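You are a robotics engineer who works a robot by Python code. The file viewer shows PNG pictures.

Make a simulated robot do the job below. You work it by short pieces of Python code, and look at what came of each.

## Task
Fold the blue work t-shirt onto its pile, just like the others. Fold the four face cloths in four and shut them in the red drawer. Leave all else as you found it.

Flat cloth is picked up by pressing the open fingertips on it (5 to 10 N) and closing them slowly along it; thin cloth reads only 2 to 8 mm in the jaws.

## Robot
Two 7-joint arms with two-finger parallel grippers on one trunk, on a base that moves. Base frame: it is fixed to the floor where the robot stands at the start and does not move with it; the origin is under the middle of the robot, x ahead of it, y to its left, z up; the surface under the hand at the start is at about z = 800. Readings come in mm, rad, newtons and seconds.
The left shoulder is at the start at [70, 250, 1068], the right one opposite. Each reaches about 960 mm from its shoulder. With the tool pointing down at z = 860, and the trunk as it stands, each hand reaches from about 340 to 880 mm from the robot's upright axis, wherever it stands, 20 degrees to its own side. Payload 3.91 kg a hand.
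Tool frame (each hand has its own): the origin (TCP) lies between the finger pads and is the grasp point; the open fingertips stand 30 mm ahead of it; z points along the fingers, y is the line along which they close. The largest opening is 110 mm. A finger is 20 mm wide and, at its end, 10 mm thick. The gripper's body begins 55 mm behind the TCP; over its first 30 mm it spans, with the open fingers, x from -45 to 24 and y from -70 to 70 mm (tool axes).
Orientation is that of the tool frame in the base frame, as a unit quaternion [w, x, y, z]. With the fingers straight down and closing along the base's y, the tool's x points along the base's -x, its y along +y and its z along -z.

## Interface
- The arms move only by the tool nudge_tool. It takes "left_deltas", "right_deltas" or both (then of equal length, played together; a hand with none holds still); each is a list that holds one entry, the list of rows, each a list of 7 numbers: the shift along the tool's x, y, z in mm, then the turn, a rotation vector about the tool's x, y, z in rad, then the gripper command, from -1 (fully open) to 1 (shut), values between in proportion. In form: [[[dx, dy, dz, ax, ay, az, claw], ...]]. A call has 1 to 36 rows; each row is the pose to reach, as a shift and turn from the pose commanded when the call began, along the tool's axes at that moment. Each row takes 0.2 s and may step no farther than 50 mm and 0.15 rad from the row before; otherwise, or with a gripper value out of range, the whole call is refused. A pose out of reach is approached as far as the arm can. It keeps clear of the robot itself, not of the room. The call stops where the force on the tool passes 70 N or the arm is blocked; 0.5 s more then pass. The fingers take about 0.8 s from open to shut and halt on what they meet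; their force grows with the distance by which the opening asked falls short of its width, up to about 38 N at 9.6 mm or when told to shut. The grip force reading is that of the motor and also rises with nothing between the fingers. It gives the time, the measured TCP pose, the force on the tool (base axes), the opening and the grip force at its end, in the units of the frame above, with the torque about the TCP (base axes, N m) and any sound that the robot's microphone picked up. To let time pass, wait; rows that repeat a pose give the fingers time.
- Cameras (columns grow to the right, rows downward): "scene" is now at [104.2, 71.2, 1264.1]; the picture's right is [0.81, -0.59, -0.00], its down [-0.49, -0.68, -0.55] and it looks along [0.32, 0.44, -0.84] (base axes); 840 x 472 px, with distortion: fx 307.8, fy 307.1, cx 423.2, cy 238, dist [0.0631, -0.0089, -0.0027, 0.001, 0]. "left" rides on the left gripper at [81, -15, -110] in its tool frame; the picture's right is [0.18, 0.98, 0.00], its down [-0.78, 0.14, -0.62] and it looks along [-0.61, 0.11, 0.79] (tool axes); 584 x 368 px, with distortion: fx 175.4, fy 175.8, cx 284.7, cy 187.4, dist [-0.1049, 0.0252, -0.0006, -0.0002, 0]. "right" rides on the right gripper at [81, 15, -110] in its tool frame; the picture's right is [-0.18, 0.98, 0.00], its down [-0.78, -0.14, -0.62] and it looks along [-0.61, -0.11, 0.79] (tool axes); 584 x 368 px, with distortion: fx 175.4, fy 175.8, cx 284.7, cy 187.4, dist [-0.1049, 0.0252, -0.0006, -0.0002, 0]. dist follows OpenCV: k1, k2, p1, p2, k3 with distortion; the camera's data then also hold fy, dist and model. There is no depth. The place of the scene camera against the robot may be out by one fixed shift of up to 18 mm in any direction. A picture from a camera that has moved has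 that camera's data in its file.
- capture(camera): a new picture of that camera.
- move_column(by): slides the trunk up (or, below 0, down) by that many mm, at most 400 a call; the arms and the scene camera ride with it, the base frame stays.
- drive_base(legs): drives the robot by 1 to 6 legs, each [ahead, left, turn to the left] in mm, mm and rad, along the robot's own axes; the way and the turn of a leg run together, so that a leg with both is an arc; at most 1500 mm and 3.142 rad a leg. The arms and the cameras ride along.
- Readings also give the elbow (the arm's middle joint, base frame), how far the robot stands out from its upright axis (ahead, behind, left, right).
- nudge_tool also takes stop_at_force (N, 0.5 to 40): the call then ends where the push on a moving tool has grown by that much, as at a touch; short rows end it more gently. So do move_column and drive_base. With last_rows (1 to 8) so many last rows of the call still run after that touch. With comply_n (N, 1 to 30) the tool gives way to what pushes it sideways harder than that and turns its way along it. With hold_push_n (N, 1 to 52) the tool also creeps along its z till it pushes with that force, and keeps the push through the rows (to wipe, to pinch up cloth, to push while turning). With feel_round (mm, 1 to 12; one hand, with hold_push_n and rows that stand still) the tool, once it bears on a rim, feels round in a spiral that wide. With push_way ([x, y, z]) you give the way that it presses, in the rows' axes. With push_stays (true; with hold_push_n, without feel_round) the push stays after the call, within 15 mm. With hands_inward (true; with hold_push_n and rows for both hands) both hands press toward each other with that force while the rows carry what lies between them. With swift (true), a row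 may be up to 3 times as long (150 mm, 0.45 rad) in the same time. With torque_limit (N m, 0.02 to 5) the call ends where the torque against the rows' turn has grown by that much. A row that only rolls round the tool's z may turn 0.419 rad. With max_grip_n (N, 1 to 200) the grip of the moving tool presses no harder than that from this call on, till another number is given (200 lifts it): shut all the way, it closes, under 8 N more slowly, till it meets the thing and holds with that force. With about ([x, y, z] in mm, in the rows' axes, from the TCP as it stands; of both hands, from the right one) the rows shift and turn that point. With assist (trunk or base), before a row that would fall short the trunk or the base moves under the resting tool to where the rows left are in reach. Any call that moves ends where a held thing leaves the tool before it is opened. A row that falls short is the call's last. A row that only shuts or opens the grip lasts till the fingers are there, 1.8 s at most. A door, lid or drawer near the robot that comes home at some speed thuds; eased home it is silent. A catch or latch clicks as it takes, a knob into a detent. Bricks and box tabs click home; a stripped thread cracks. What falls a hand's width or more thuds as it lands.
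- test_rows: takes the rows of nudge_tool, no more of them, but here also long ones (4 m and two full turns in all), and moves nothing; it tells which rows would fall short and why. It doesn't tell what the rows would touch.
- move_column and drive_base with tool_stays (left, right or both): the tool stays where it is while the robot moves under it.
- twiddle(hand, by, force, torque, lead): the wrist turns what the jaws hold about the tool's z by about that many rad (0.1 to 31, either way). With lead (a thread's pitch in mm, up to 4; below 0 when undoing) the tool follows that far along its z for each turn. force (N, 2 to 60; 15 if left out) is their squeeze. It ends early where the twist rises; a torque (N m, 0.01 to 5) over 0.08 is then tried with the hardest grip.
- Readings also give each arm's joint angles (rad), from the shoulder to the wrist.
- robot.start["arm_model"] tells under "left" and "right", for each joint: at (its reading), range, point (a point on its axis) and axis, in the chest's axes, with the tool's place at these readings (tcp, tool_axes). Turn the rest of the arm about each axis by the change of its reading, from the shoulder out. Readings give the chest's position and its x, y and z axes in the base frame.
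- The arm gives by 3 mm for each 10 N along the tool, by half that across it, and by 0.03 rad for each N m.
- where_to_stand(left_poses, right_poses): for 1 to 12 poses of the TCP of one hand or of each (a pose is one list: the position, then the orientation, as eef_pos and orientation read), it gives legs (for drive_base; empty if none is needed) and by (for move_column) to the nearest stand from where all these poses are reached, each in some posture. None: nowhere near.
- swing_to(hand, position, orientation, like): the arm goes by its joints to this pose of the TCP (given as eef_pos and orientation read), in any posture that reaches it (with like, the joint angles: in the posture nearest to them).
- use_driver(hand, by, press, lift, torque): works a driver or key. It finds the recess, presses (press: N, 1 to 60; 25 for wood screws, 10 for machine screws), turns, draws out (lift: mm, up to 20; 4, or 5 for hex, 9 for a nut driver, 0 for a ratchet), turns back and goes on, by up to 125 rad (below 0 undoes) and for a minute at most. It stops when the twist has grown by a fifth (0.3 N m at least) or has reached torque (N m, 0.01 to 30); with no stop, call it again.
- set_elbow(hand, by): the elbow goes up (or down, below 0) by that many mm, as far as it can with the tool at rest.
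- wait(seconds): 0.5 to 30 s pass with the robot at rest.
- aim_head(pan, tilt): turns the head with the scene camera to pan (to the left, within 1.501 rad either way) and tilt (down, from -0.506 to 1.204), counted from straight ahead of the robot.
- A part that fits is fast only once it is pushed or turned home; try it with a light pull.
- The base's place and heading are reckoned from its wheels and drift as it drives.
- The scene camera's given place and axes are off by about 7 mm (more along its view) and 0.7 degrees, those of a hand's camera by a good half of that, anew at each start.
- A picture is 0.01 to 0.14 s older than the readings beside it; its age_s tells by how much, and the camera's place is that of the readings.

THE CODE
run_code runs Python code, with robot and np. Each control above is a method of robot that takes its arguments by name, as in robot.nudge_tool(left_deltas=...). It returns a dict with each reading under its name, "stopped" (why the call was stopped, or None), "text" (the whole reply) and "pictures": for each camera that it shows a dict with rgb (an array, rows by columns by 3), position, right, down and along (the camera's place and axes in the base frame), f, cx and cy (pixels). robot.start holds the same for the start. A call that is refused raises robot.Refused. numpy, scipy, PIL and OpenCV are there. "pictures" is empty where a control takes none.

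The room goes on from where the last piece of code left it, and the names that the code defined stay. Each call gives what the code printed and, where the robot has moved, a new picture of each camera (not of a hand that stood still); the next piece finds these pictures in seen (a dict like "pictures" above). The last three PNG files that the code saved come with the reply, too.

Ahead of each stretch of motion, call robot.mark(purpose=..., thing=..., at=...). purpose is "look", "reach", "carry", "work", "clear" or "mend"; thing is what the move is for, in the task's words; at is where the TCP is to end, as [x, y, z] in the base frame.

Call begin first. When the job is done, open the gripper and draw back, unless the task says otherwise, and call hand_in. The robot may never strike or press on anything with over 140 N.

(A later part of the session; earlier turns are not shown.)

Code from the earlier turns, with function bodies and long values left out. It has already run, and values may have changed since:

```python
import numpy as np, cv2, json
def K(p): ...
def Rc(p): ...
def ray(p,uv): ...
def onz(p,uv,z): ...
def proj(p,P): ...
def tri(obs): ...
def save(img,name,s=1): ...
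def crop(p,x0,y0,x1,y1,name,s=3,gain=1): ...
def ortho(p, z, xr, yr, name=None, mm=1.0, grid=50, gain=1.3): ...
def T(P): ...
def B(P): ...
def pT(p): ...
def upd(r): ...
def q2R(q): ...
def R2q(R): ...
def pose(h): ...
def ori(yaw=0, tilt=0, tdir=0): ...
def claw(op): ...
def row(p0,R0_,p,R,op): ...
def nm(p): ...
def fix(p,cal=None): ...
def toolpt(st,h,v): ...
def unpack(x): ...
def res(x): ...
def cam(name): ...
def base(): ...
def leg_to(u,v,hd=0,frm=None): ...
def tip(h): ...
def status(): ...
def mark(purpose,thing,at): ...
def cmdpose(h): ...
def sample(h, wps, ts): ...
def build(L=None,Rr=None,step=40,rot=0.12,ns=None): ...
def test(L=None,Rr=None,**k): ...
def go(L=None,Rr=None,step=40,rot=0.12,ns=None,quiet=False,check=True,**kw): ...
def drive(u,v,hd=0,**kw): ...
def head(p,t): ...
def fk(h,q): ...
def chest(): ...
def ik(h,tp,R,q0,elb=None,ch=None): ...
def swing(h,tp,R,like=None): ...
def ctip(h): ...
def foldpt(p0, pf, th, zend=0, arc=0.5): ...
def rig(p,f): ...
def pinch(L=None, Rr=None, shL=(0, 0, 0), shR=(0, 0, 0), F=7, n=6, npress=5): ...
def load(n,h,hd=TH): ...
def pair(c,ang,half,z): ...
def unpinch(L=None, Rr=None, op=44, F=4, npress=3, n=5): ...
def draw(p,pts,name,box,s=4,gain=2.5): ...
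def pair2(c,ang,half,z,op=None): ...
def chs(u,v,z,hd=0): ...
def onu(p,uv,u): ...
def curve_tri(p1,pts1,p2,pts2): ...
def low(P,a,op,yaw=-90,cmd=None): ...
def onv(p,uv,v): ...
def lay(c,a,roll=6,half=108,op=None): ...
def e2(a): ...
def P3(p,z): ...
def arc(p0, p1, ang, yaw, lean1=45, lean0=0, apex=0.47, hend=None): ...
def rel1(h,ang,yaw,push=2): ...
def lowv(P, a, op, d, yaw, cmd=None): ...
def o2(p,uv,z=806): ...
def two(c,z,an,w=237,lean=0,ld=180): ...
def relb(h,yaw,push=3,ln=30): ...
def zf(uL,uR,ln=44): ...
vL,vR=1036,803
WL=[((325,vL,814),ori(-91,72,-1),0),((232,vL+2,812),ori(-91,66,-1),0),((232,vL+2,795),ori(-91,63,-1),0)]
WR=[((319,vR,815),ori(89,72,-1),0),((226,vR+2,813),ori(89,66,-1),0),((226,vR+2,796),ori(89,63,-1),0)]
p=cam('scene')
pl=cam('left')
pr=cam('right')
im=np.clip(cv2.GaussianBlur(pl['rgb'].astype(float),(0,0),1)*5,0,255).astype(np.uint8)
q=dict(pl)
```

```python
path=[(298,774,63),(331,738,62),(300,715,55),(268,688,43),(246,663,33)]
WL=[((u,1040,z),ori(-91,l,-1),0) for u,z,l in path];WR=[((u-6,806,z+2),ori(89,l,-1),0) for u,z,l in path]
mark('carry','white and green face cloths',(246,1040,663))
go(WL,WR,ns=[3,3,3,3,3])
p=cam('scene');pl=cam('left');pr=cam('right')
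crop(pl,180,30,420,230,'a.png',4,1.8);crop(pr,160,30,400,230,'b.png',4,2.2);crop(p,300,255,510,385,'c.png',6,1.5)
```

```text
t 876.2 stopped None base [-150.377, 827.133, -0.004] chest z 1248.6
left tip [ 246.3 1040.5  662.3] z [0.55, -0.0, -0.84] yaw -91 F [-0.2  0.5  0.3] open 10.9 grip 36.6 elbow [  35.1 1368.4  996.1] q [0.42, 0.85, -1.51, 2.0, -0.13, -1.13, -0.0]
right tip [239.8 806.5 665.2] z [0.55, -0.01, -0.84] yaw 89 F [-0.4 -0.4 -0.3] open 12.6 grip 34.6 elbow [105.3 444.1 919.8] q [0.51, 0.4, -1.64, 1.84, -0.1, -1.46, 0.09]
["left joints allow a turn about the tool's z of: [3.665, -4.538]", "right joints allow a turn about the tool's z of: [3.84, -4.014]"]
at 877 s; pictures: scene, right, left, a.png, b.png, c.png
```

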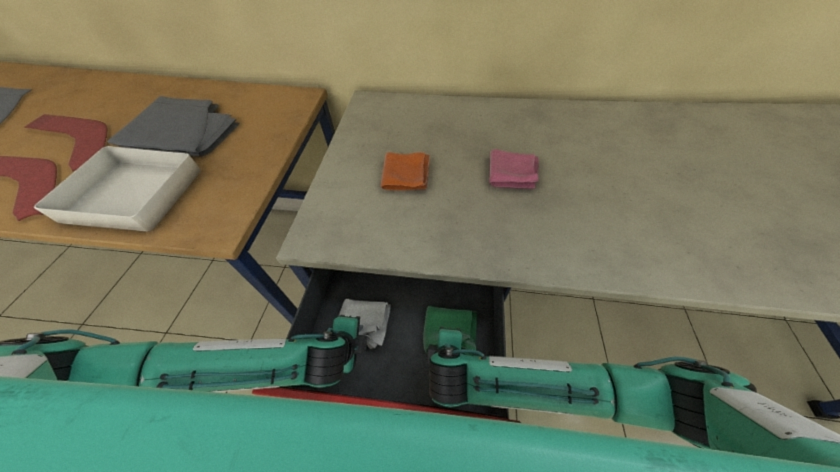

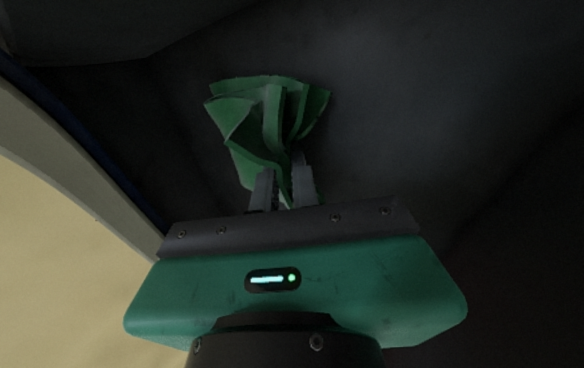

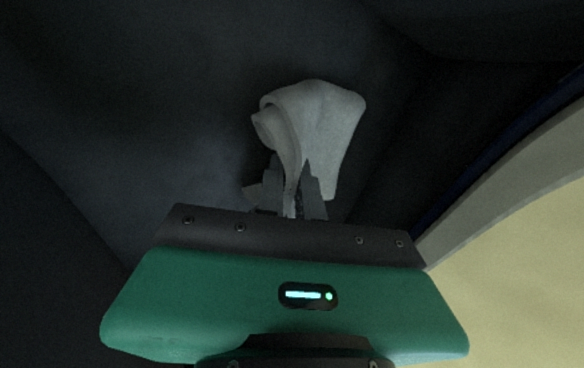

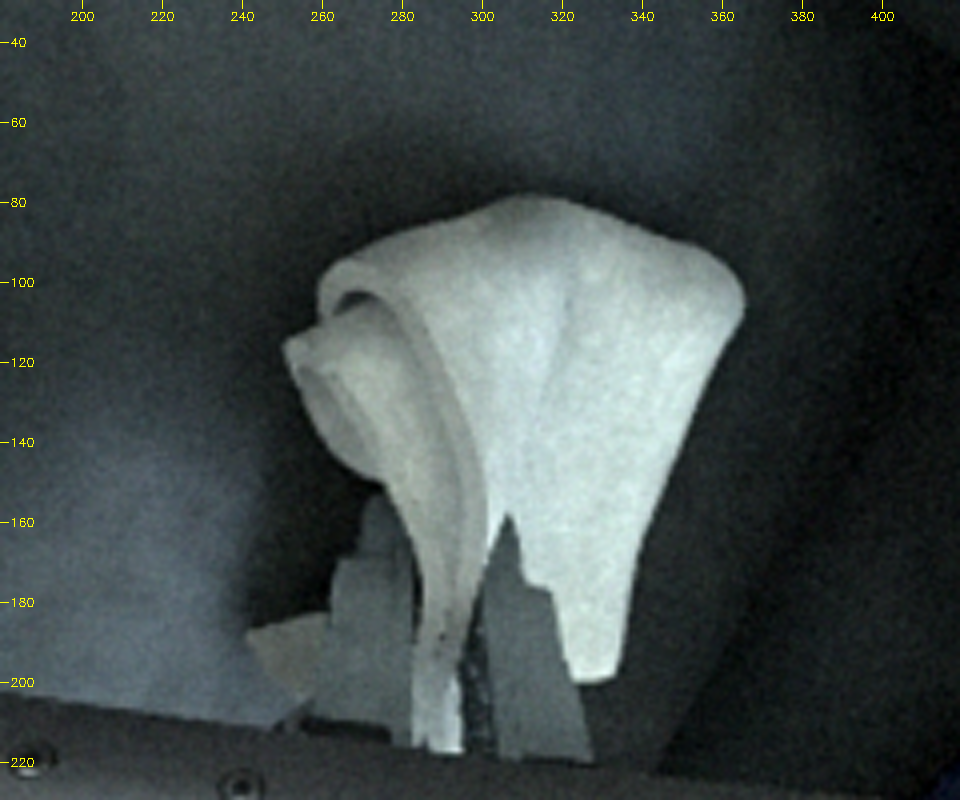

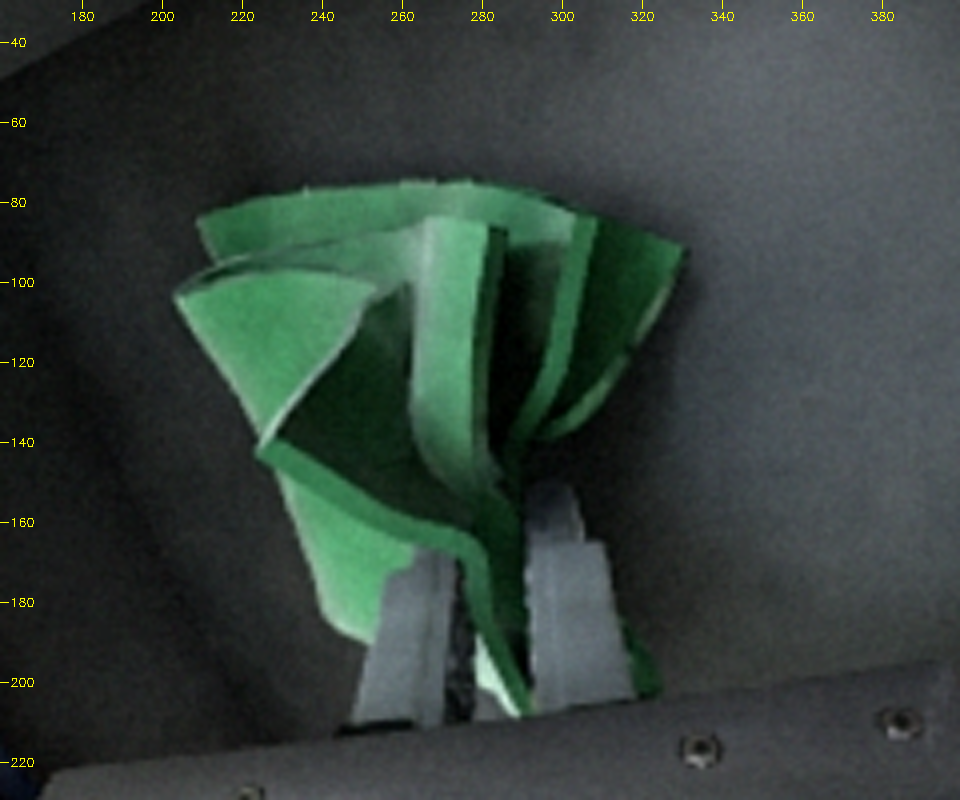

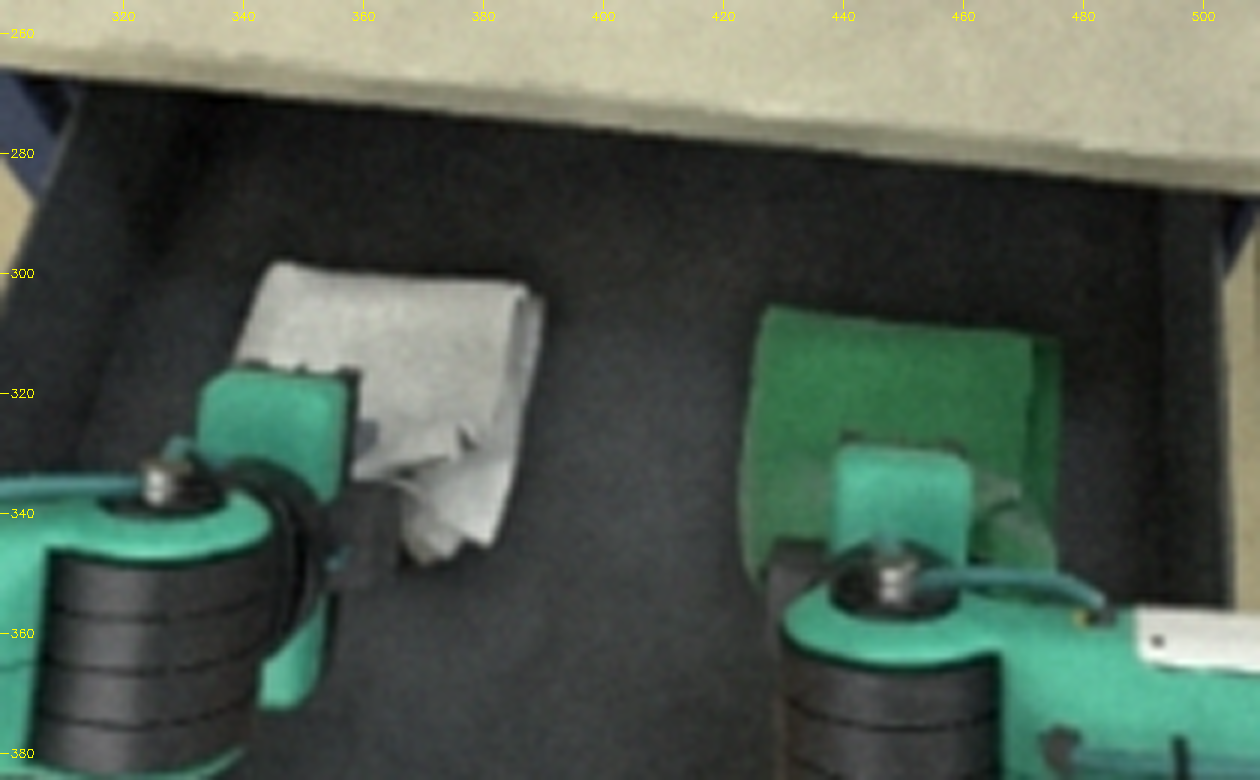

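```python
print(onz(p,(365,300),655).round(),onz(p,(450,308),655).round())
path=[(290,661,43),(350,659,54)]
WL=[((u,1040,z),ori(-91,l,-1),0) for u,z,l in path];WR=[((u-6,805,z+2),ori(89,l,-1),0) for u,z,l in path]
mark('carry','white and green face cloths',(350,1040,659))
go(WL,WR,ns=[4,5])
p=cam('scene');pl=cam('left');pr=cam('right')
crop(pl,180,30,420,230,'a.png',4,2.2);crop(pr,160,30,400,230,'b.png',4,2.8);crop(p,300,255,510,385,'c.png',6,1.5)
```

```text
[ 333. 1039.  655.] [331. 804. 655.]
t 879.9 stopped None base [-150.377, 827.133, -0.004] chest z 1249.1
left tip [ 349.2 1040.   658.1] z [0.81, -0.01, -0.59] yaw -91 F [-0.2  0.7  0.2] open 10.6 grip 36.4 elbow [  43.6 1339.7  970.9] q [0.41, 0.76, -1.46, 1.75, -0.54, -1.01, 0.19]
right tip [343.6 805.2 660.2] z [0.81, -0.01, -0.59] yaw 89 F [-1.4 -0.8 -0.8] open 12.3 grip 34.6 elbow [123.4 463.4 922.9] q [0.56, 0.35, -1.66, 1.6, -0.42, -1.33, 0.22]
["left joints allow a turn about the tool's z of: [3.84, -4.712]", "right joints allow a turn about the tool's z of: [3.665, -4.014]"]
at 880 s; pictures: scene, right, left, a.png, b.png, c.png
```

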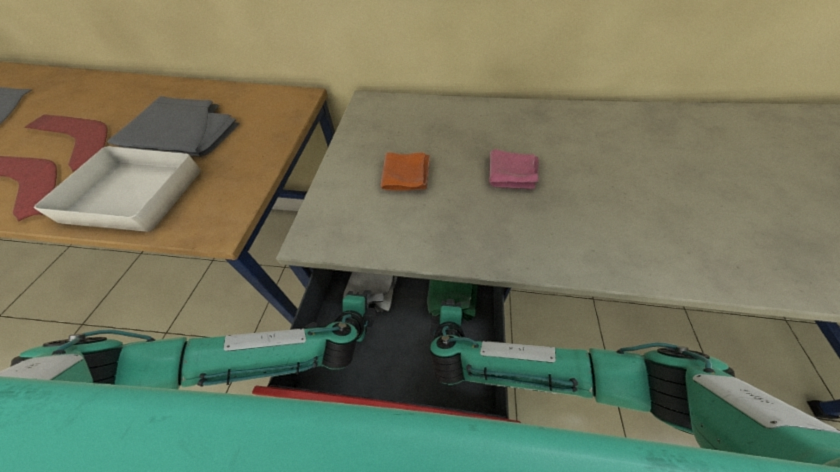

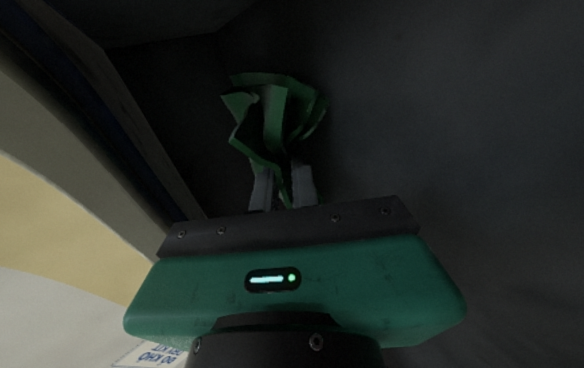

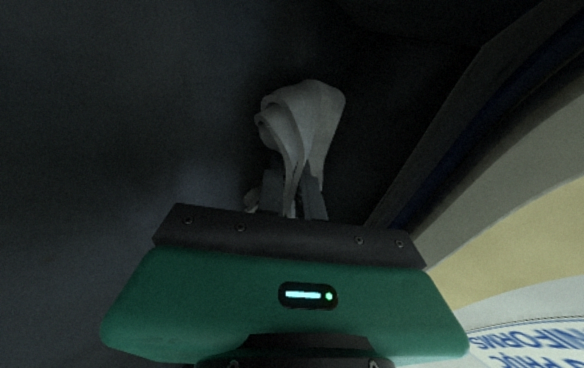

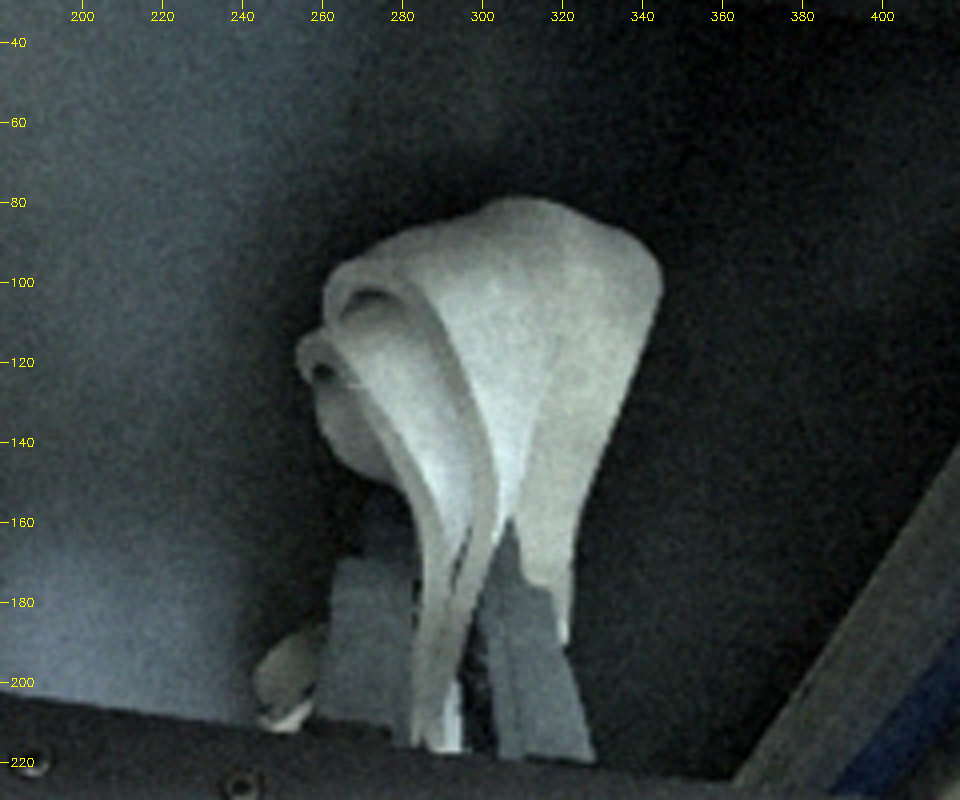

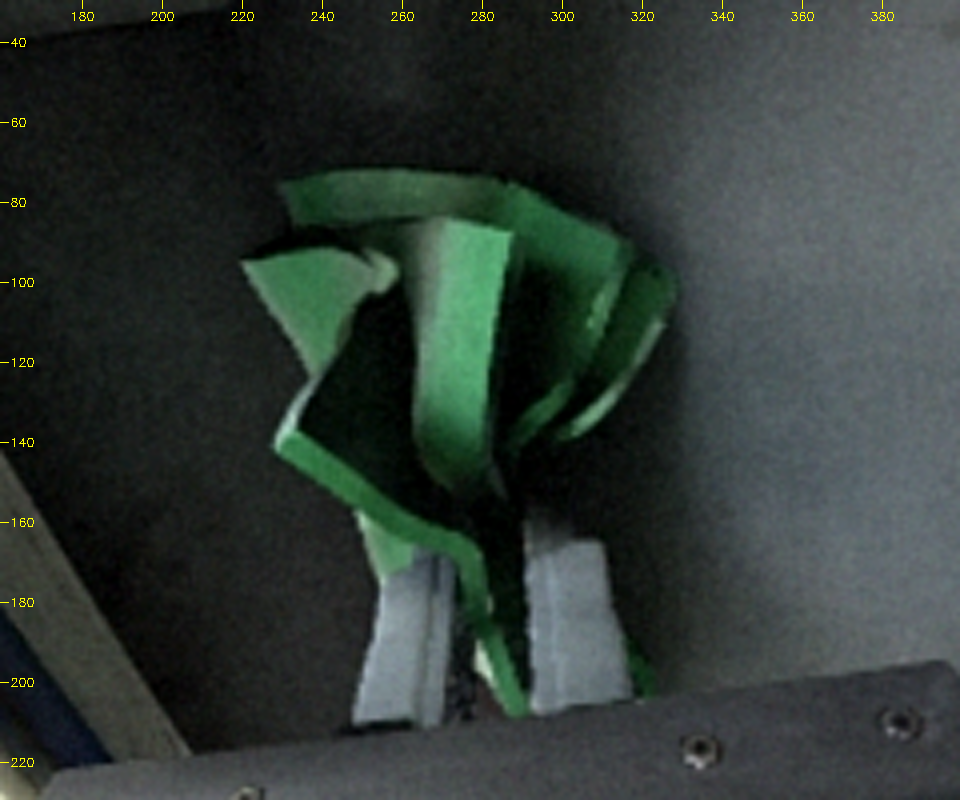

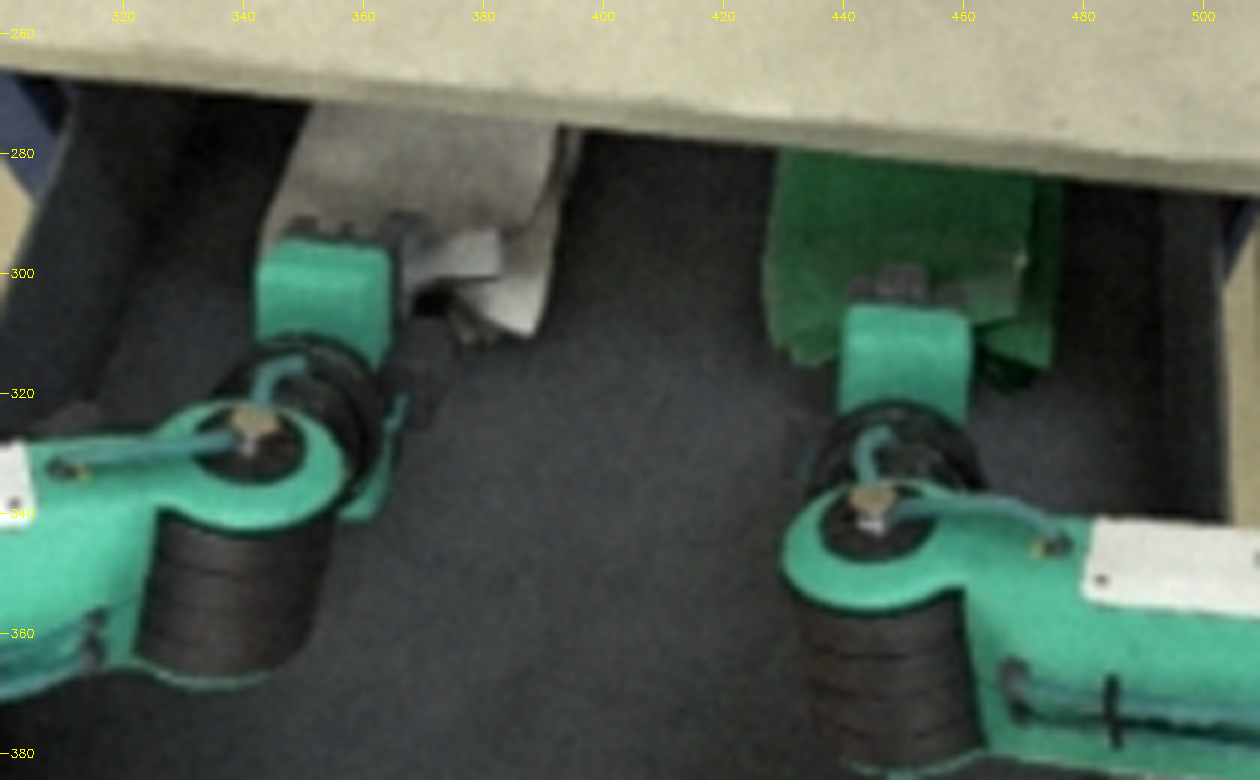

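```python
path=[(358,658,54,0),(357,665,53,32),(312,672,47,34),(283,700,40,34),(262,800,30,30)]
WL=[((u,1040,z),ori(-91,l,-1),o) for u,z,l,o in path];WR=[((u-6,805,z+2),ori(89,l,-1),o) for u,z,l,o in path]
mark('clear','white and green face cloths',(262,1040,800))
go(WL,WR,ns=[2,3,4,2,4])
p=cam('scene');pl=cam('left');pr=cam('right')
crop(pl,220,40,460,240,'a.png',4,2.0);crop(pr,110,40,350,240,'b.png',4,2.8);crop(p,300,255,510,385,'c.png',6,1.5)
```

```text
t 883.9 stopped None base [-150.47, 827.172, -0.004] chest z 1248.5
left tip [ 261.7 1040.3  800.3] z [0.5, -0.01, -0.86] yaw -91 F [-0.4  0.7  0.1] open 29.1 grip 0.1 elbow [  61.3 1397.5 1047.9] q [0.6, 0.96, -1.43, 2.32, 0.19, -1.36, -0.14]
right tip [256.1 805.7 801.7] z [0.5, -0.01, -0.87] yaw 89 F [-0.3 -0.3  0. ] open 29.4 grip 0.1 elbow [143.7 439.7 945.9] q [0.63, 0.41, -1.48, 2.14, 0.13, -1.74, -0.04]
["left joints allow a turn about the tool's z of: [3.665, -4.538]", "right joints allow a turn about the tool's z of: [3.316, -4.189]"]
at 884 s; pictures: scene, right, left, a.png, b.png, c.png
```

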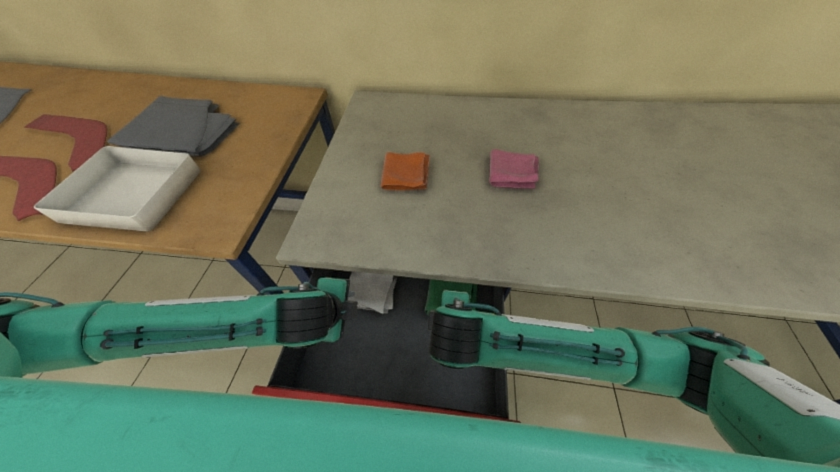

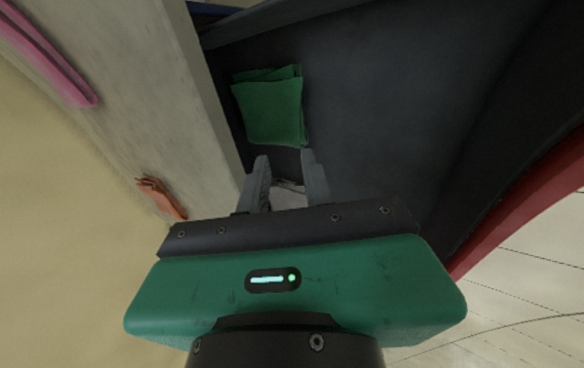

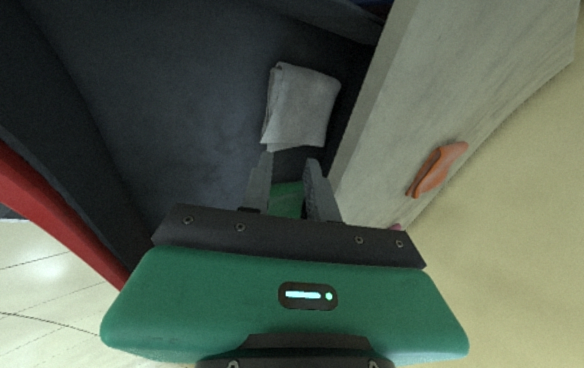

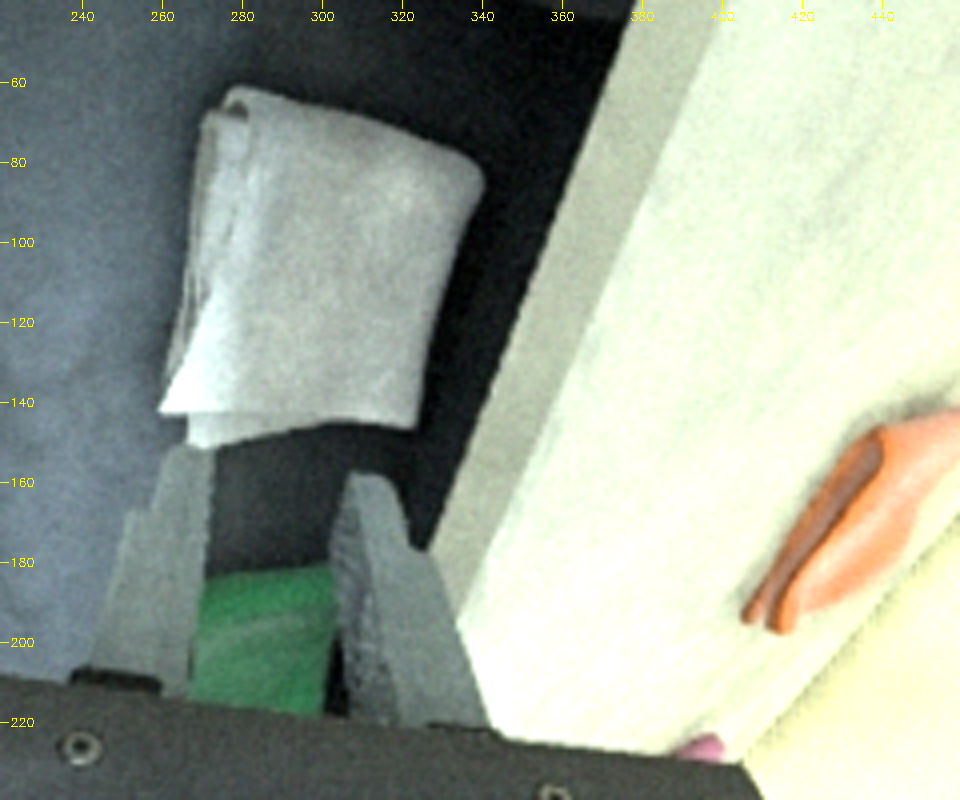

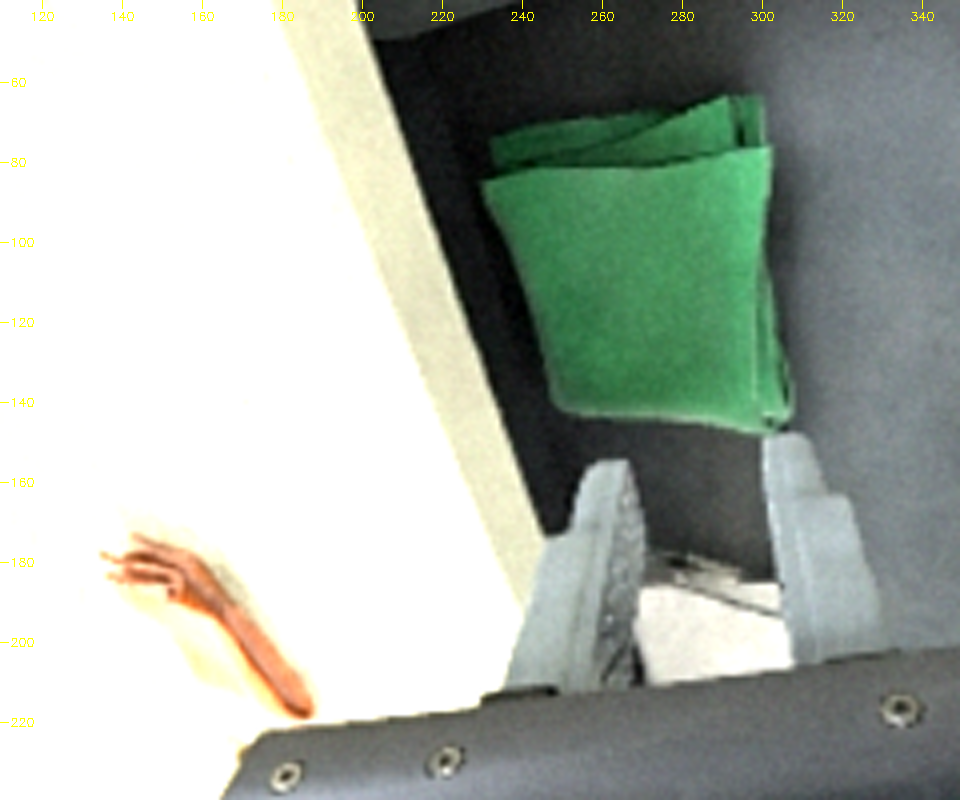

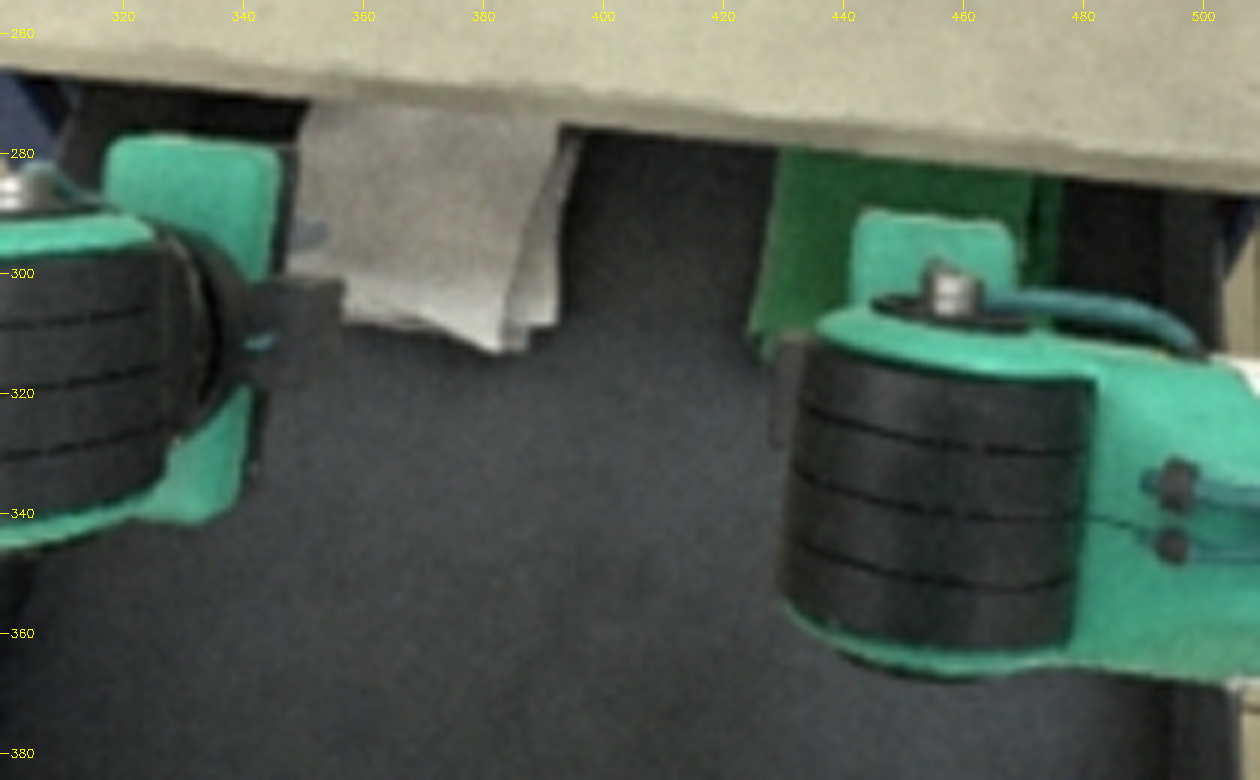

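```python
print(tri([(p,(382.5,313)),(pl,(260,143))]),tri([(p,(392,309)),(pl,(268,151.5))]))
ortho(pl,650,(260,500),(930,1170),'a.png',0.35,20,2);ortho(pr,650,(260,500),(680,920),'b.png',0.35,20,2.6)
mark('reach','orange and pink face cloths',(688,965,818))
WL=[((285,1035,860),ori(-91,27,0),24),((520,995,890),ori(-89,20,0),12),((670,968,868),ori(-87,18,0),8)]
WR=[((280,795,862),ori(89,27,0),24),((530,710,892),ori(87,21,0),12),((702,648,872),ori(86,20,0),8)]
go(WL,WR,ns=[2,6,5])
p=cam('scene');pl=cam('left');pr=cam('right')
o1=ortho(pl,815,(580,820),(860,1100),None,0.4,20,1.3);o2_=ortho(pr,815,(610,850),(530,770),None,0.4,20,1.5);save(np.hstack([o1,o2_]),'c.png')
```

```text
(array([303.8, 986. , 646.8]), [0.7, 0.7]) (array([322.3, 963.4, 641. ]), [3.0, 3.0])
t 888.3 stopped None base [-150.377, 827.133, -0.004] chest z 1249.0
left tip [671.1 968.7 868.7] z [0.31, -0.0, -0.95] yaw -87 F [-0.2  0.6  0.1] open 8.1 grip 0.0 elbow [ 283.4 1164.3 1100. ] q [1.16, 0.26, -1.18, 0.94, 0.9, -1.29, -0.88]
right tip [702.2 647.1 871.6] z [0.34, -0.0, -0.94] yaw 86 F [-0.  -0.3  0.3] open 8.4 grip 0.0 elbow [ 281.7  497.5 1094. ] q [1.14, 0.25, -1.04, 0.83, 0.82, -1.25, -1.01]
["left joints allow a turn about the tool's z of: [2.094, -4.538]", "right joints allow a turn about the tool's z of: [4.363, -2.094]"]
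at 888 s; pictures: scene, right, left, a.png, b.png, c.png
```

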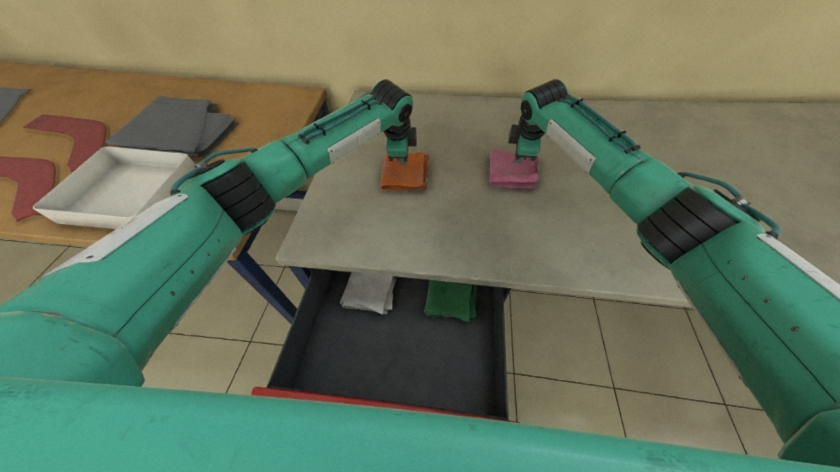

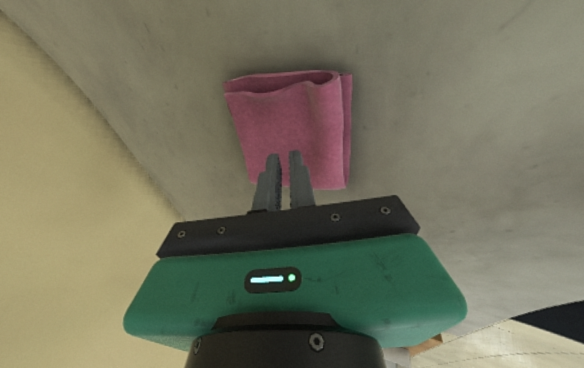

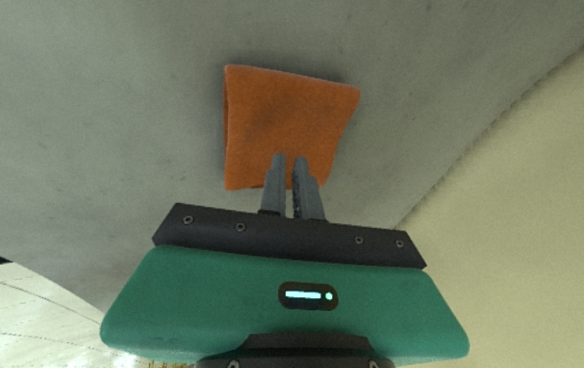

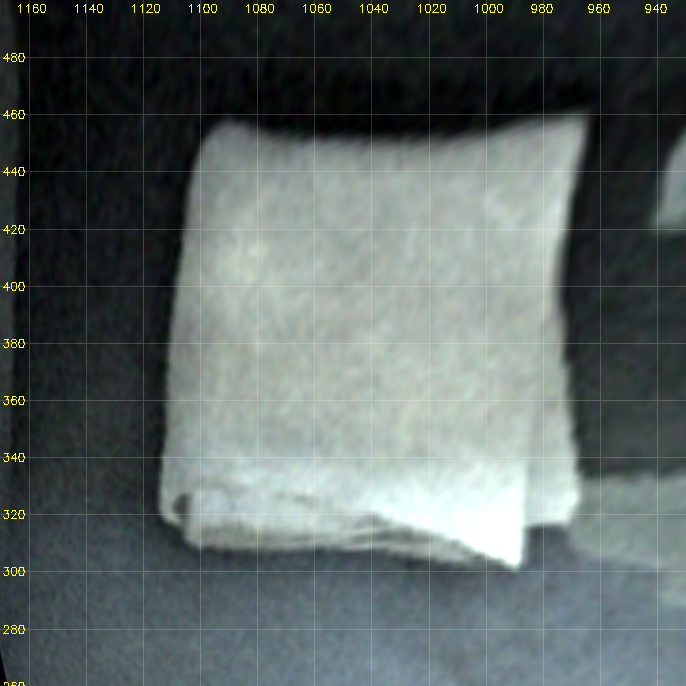

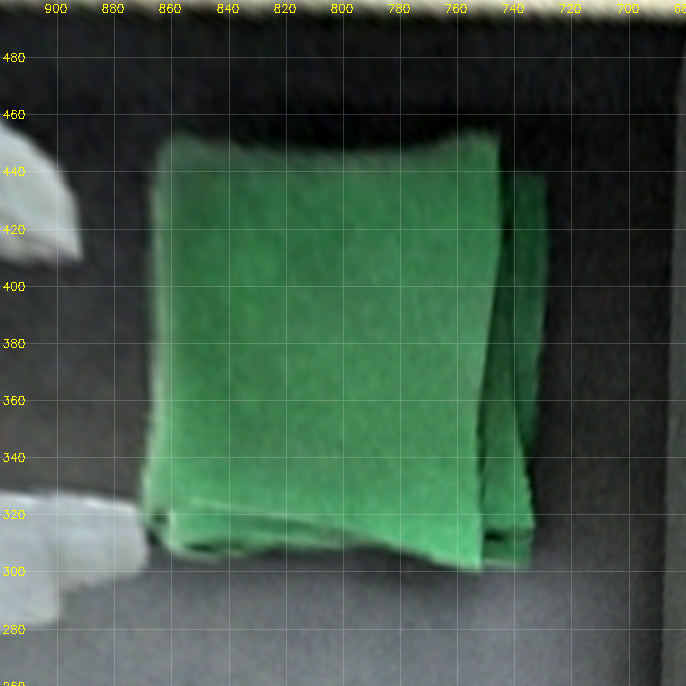

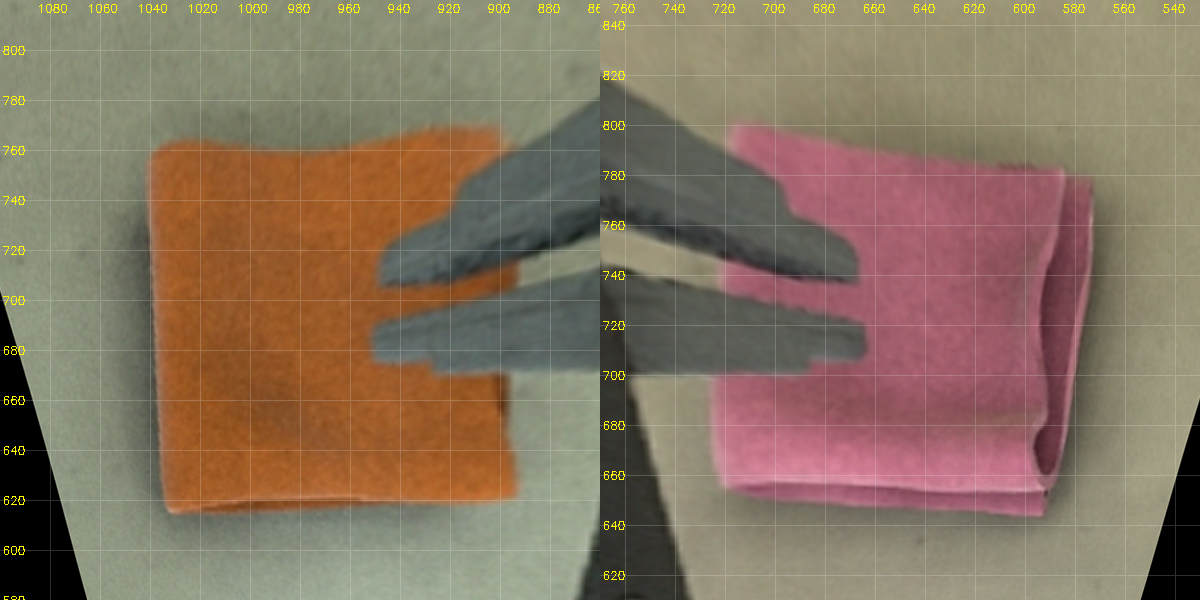

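```python
mark('carry','orange and pink face cloths',(380,1038,818))
a=np.array([692,968,827.]);b=np.array([724,652,829.])
go([(a,)],[(b,)],ns=[4],quiet=True)
a=ctip('left')+2*pose('left')[1][:,2];b=ctip('right')+2*pose('right')[1][:,2]
go([(a,),(a,),(a+[-316,70,0],ori(-90.5,18,-3.5)),(None,)],[(b,),(b,),(b+[-351,151,0],ori(88.5,20,2.5)),(None,)],ns=[1,5,18,1],hold_push_n=3.5)
p=cam('scene');pl=cam('left');pr=cam('right')
o1=ortho(pl,815,(260,500),(930,1170),None,0.4,20,1.3);o2_=ortho(pr,815,(260,500),(680,920),None,0.4,20,1.5);save(np.hstack([o1,o2_]),'c.png')
```

```text
t 895.8 stopped None base [-150.47, 827.172, -0.004] chest z 1249.0
left tip [ 383.5 1037.8  816. ] z [0.31, -0.02, -0.95] yaw -90 F [ 3.3 -0.7 13.9] open 7.0 grip 0.0 elbow [ 121.4 1359.3 1043. ] q [0.75, 0.82, -1.19, 2.0, 0.7, -1.38, -0.48]
right tip [379.7 803.6 817.8] z [0.35, 0.02, -0.94] yaw 88 F [ 3.9 -1.4 14.9] open 7.0 grip 0.0 elbow [175.3 455.8 964.9] q [0.71, 0.36, -1.19, 1.87, 0.46, -1.63, -0.33]
["left joints allow a turn about the tool's z of: [3.142, -4.538]", "right joints allow a turn about the tool's z of: [2.793, -3.665]"]
at 896 s; pictures: scene, right, left, c.png
```

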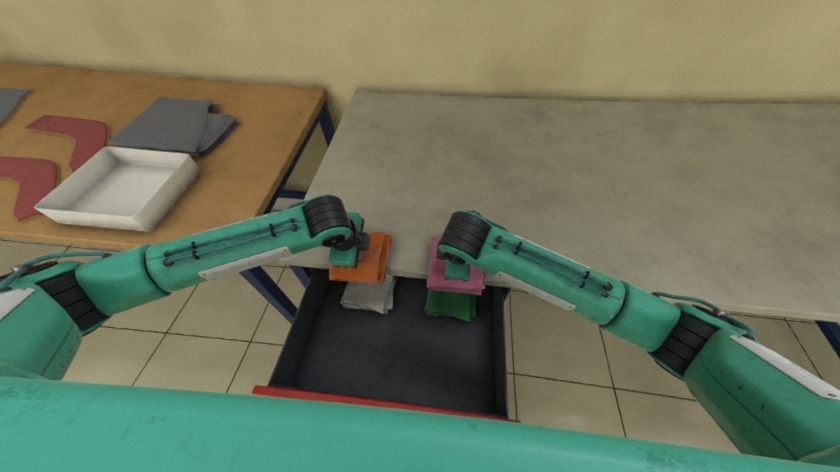

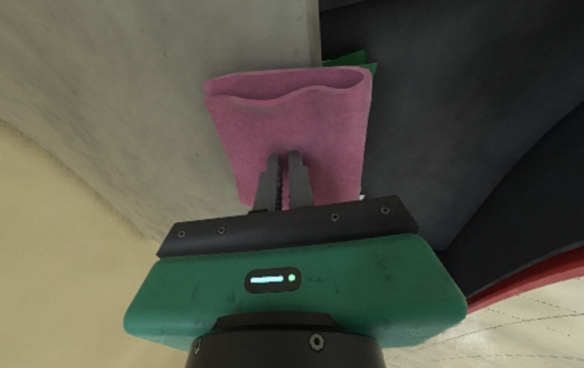

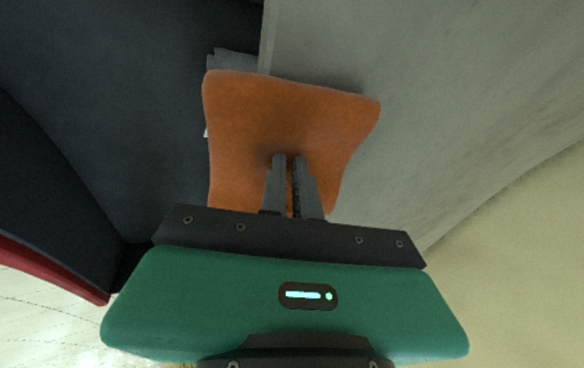

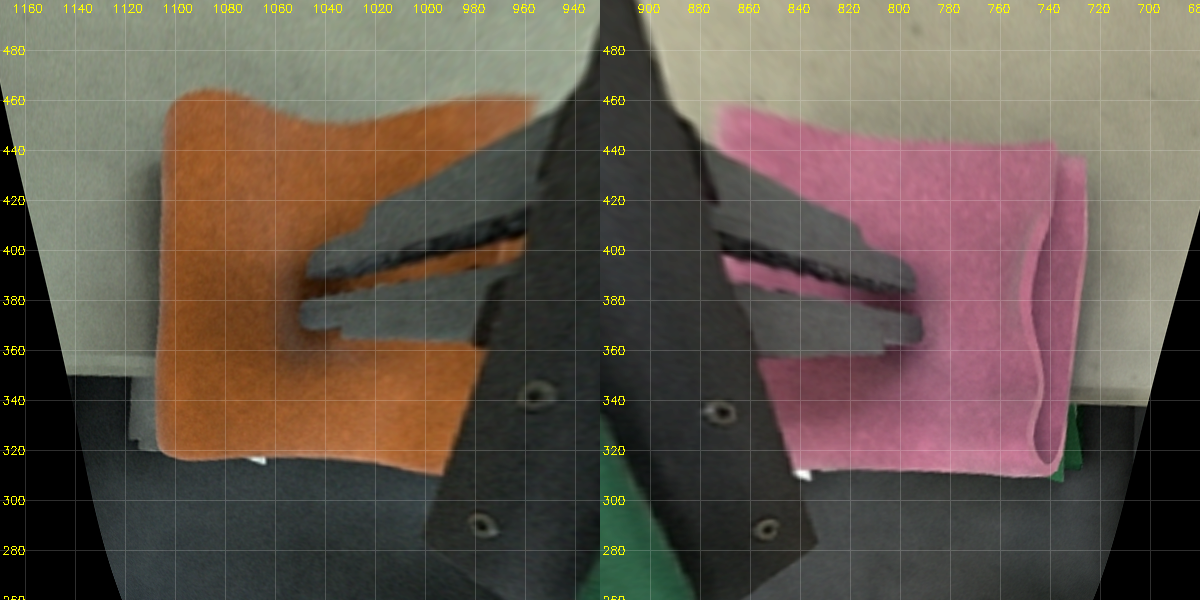

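```python
vL,vR=1036,803
a=tip('left');b=tip('right')
mark('reach','orange and pink face cloths',(346,vL,806))
WL=[(a+[-9,0,0.5],None,8),((368,vL,852),ori(-91,22,0),20),((305,vL,858),ori(-91,42,-1),58),((272,vL,803),ori(-91,66,-1),74)]
WR=[(b+[-9,0,0.5],None,8),((364,vR,855),ori(88,24,0),20),((299,vR,861),ori(89,42,-1),58),((266,vR,806),ori(89,66,-1),74)]
go(WL,WR,ns=[2,2,4,4])
p=cam('scene');pl=cam('left');pr=cam('right')
crop(pl,200,30,440,230,'a.png',4,1.4);crop(pr,140,30,380,230,'b.png',4,1.6);crop(p,310,215,510,320,'c.png',6,1.3)
```

```text
t 899.2 stopped None base [-150.47, 827.172, -0.004] chest z 1248.4
left tip [ 268.3 1037.   800.1] z [0.91, -0.02, -0.41] yaw -91 F [-0.   0.7  0.4] open 73.9 grip 0.0 elbow [  -7.5 1386.1 1001. ] q [0.27, 0.92, -1.44, 2.19, -0.81, -1.28, 0.15]
right tip [264.1 802.  803. ] z [0.91, -0.03, -0.42] yaw 90 F [-1.7 -0.9 -1.1] open 74.5 grip 0.0 elbow [115.4 442.  926.9] q [0.55, 0.4, -1.75, 2.02, -0.66, -1.74, 0.1]
["left joints allow a turn about the tool's z of: [3.665, -4.712]", "right joints allow a turn about the tool's z of: [3.665, -4.014]"]
at 899 s; pictures: scene, right, left, a.png, b.png, c.png
```

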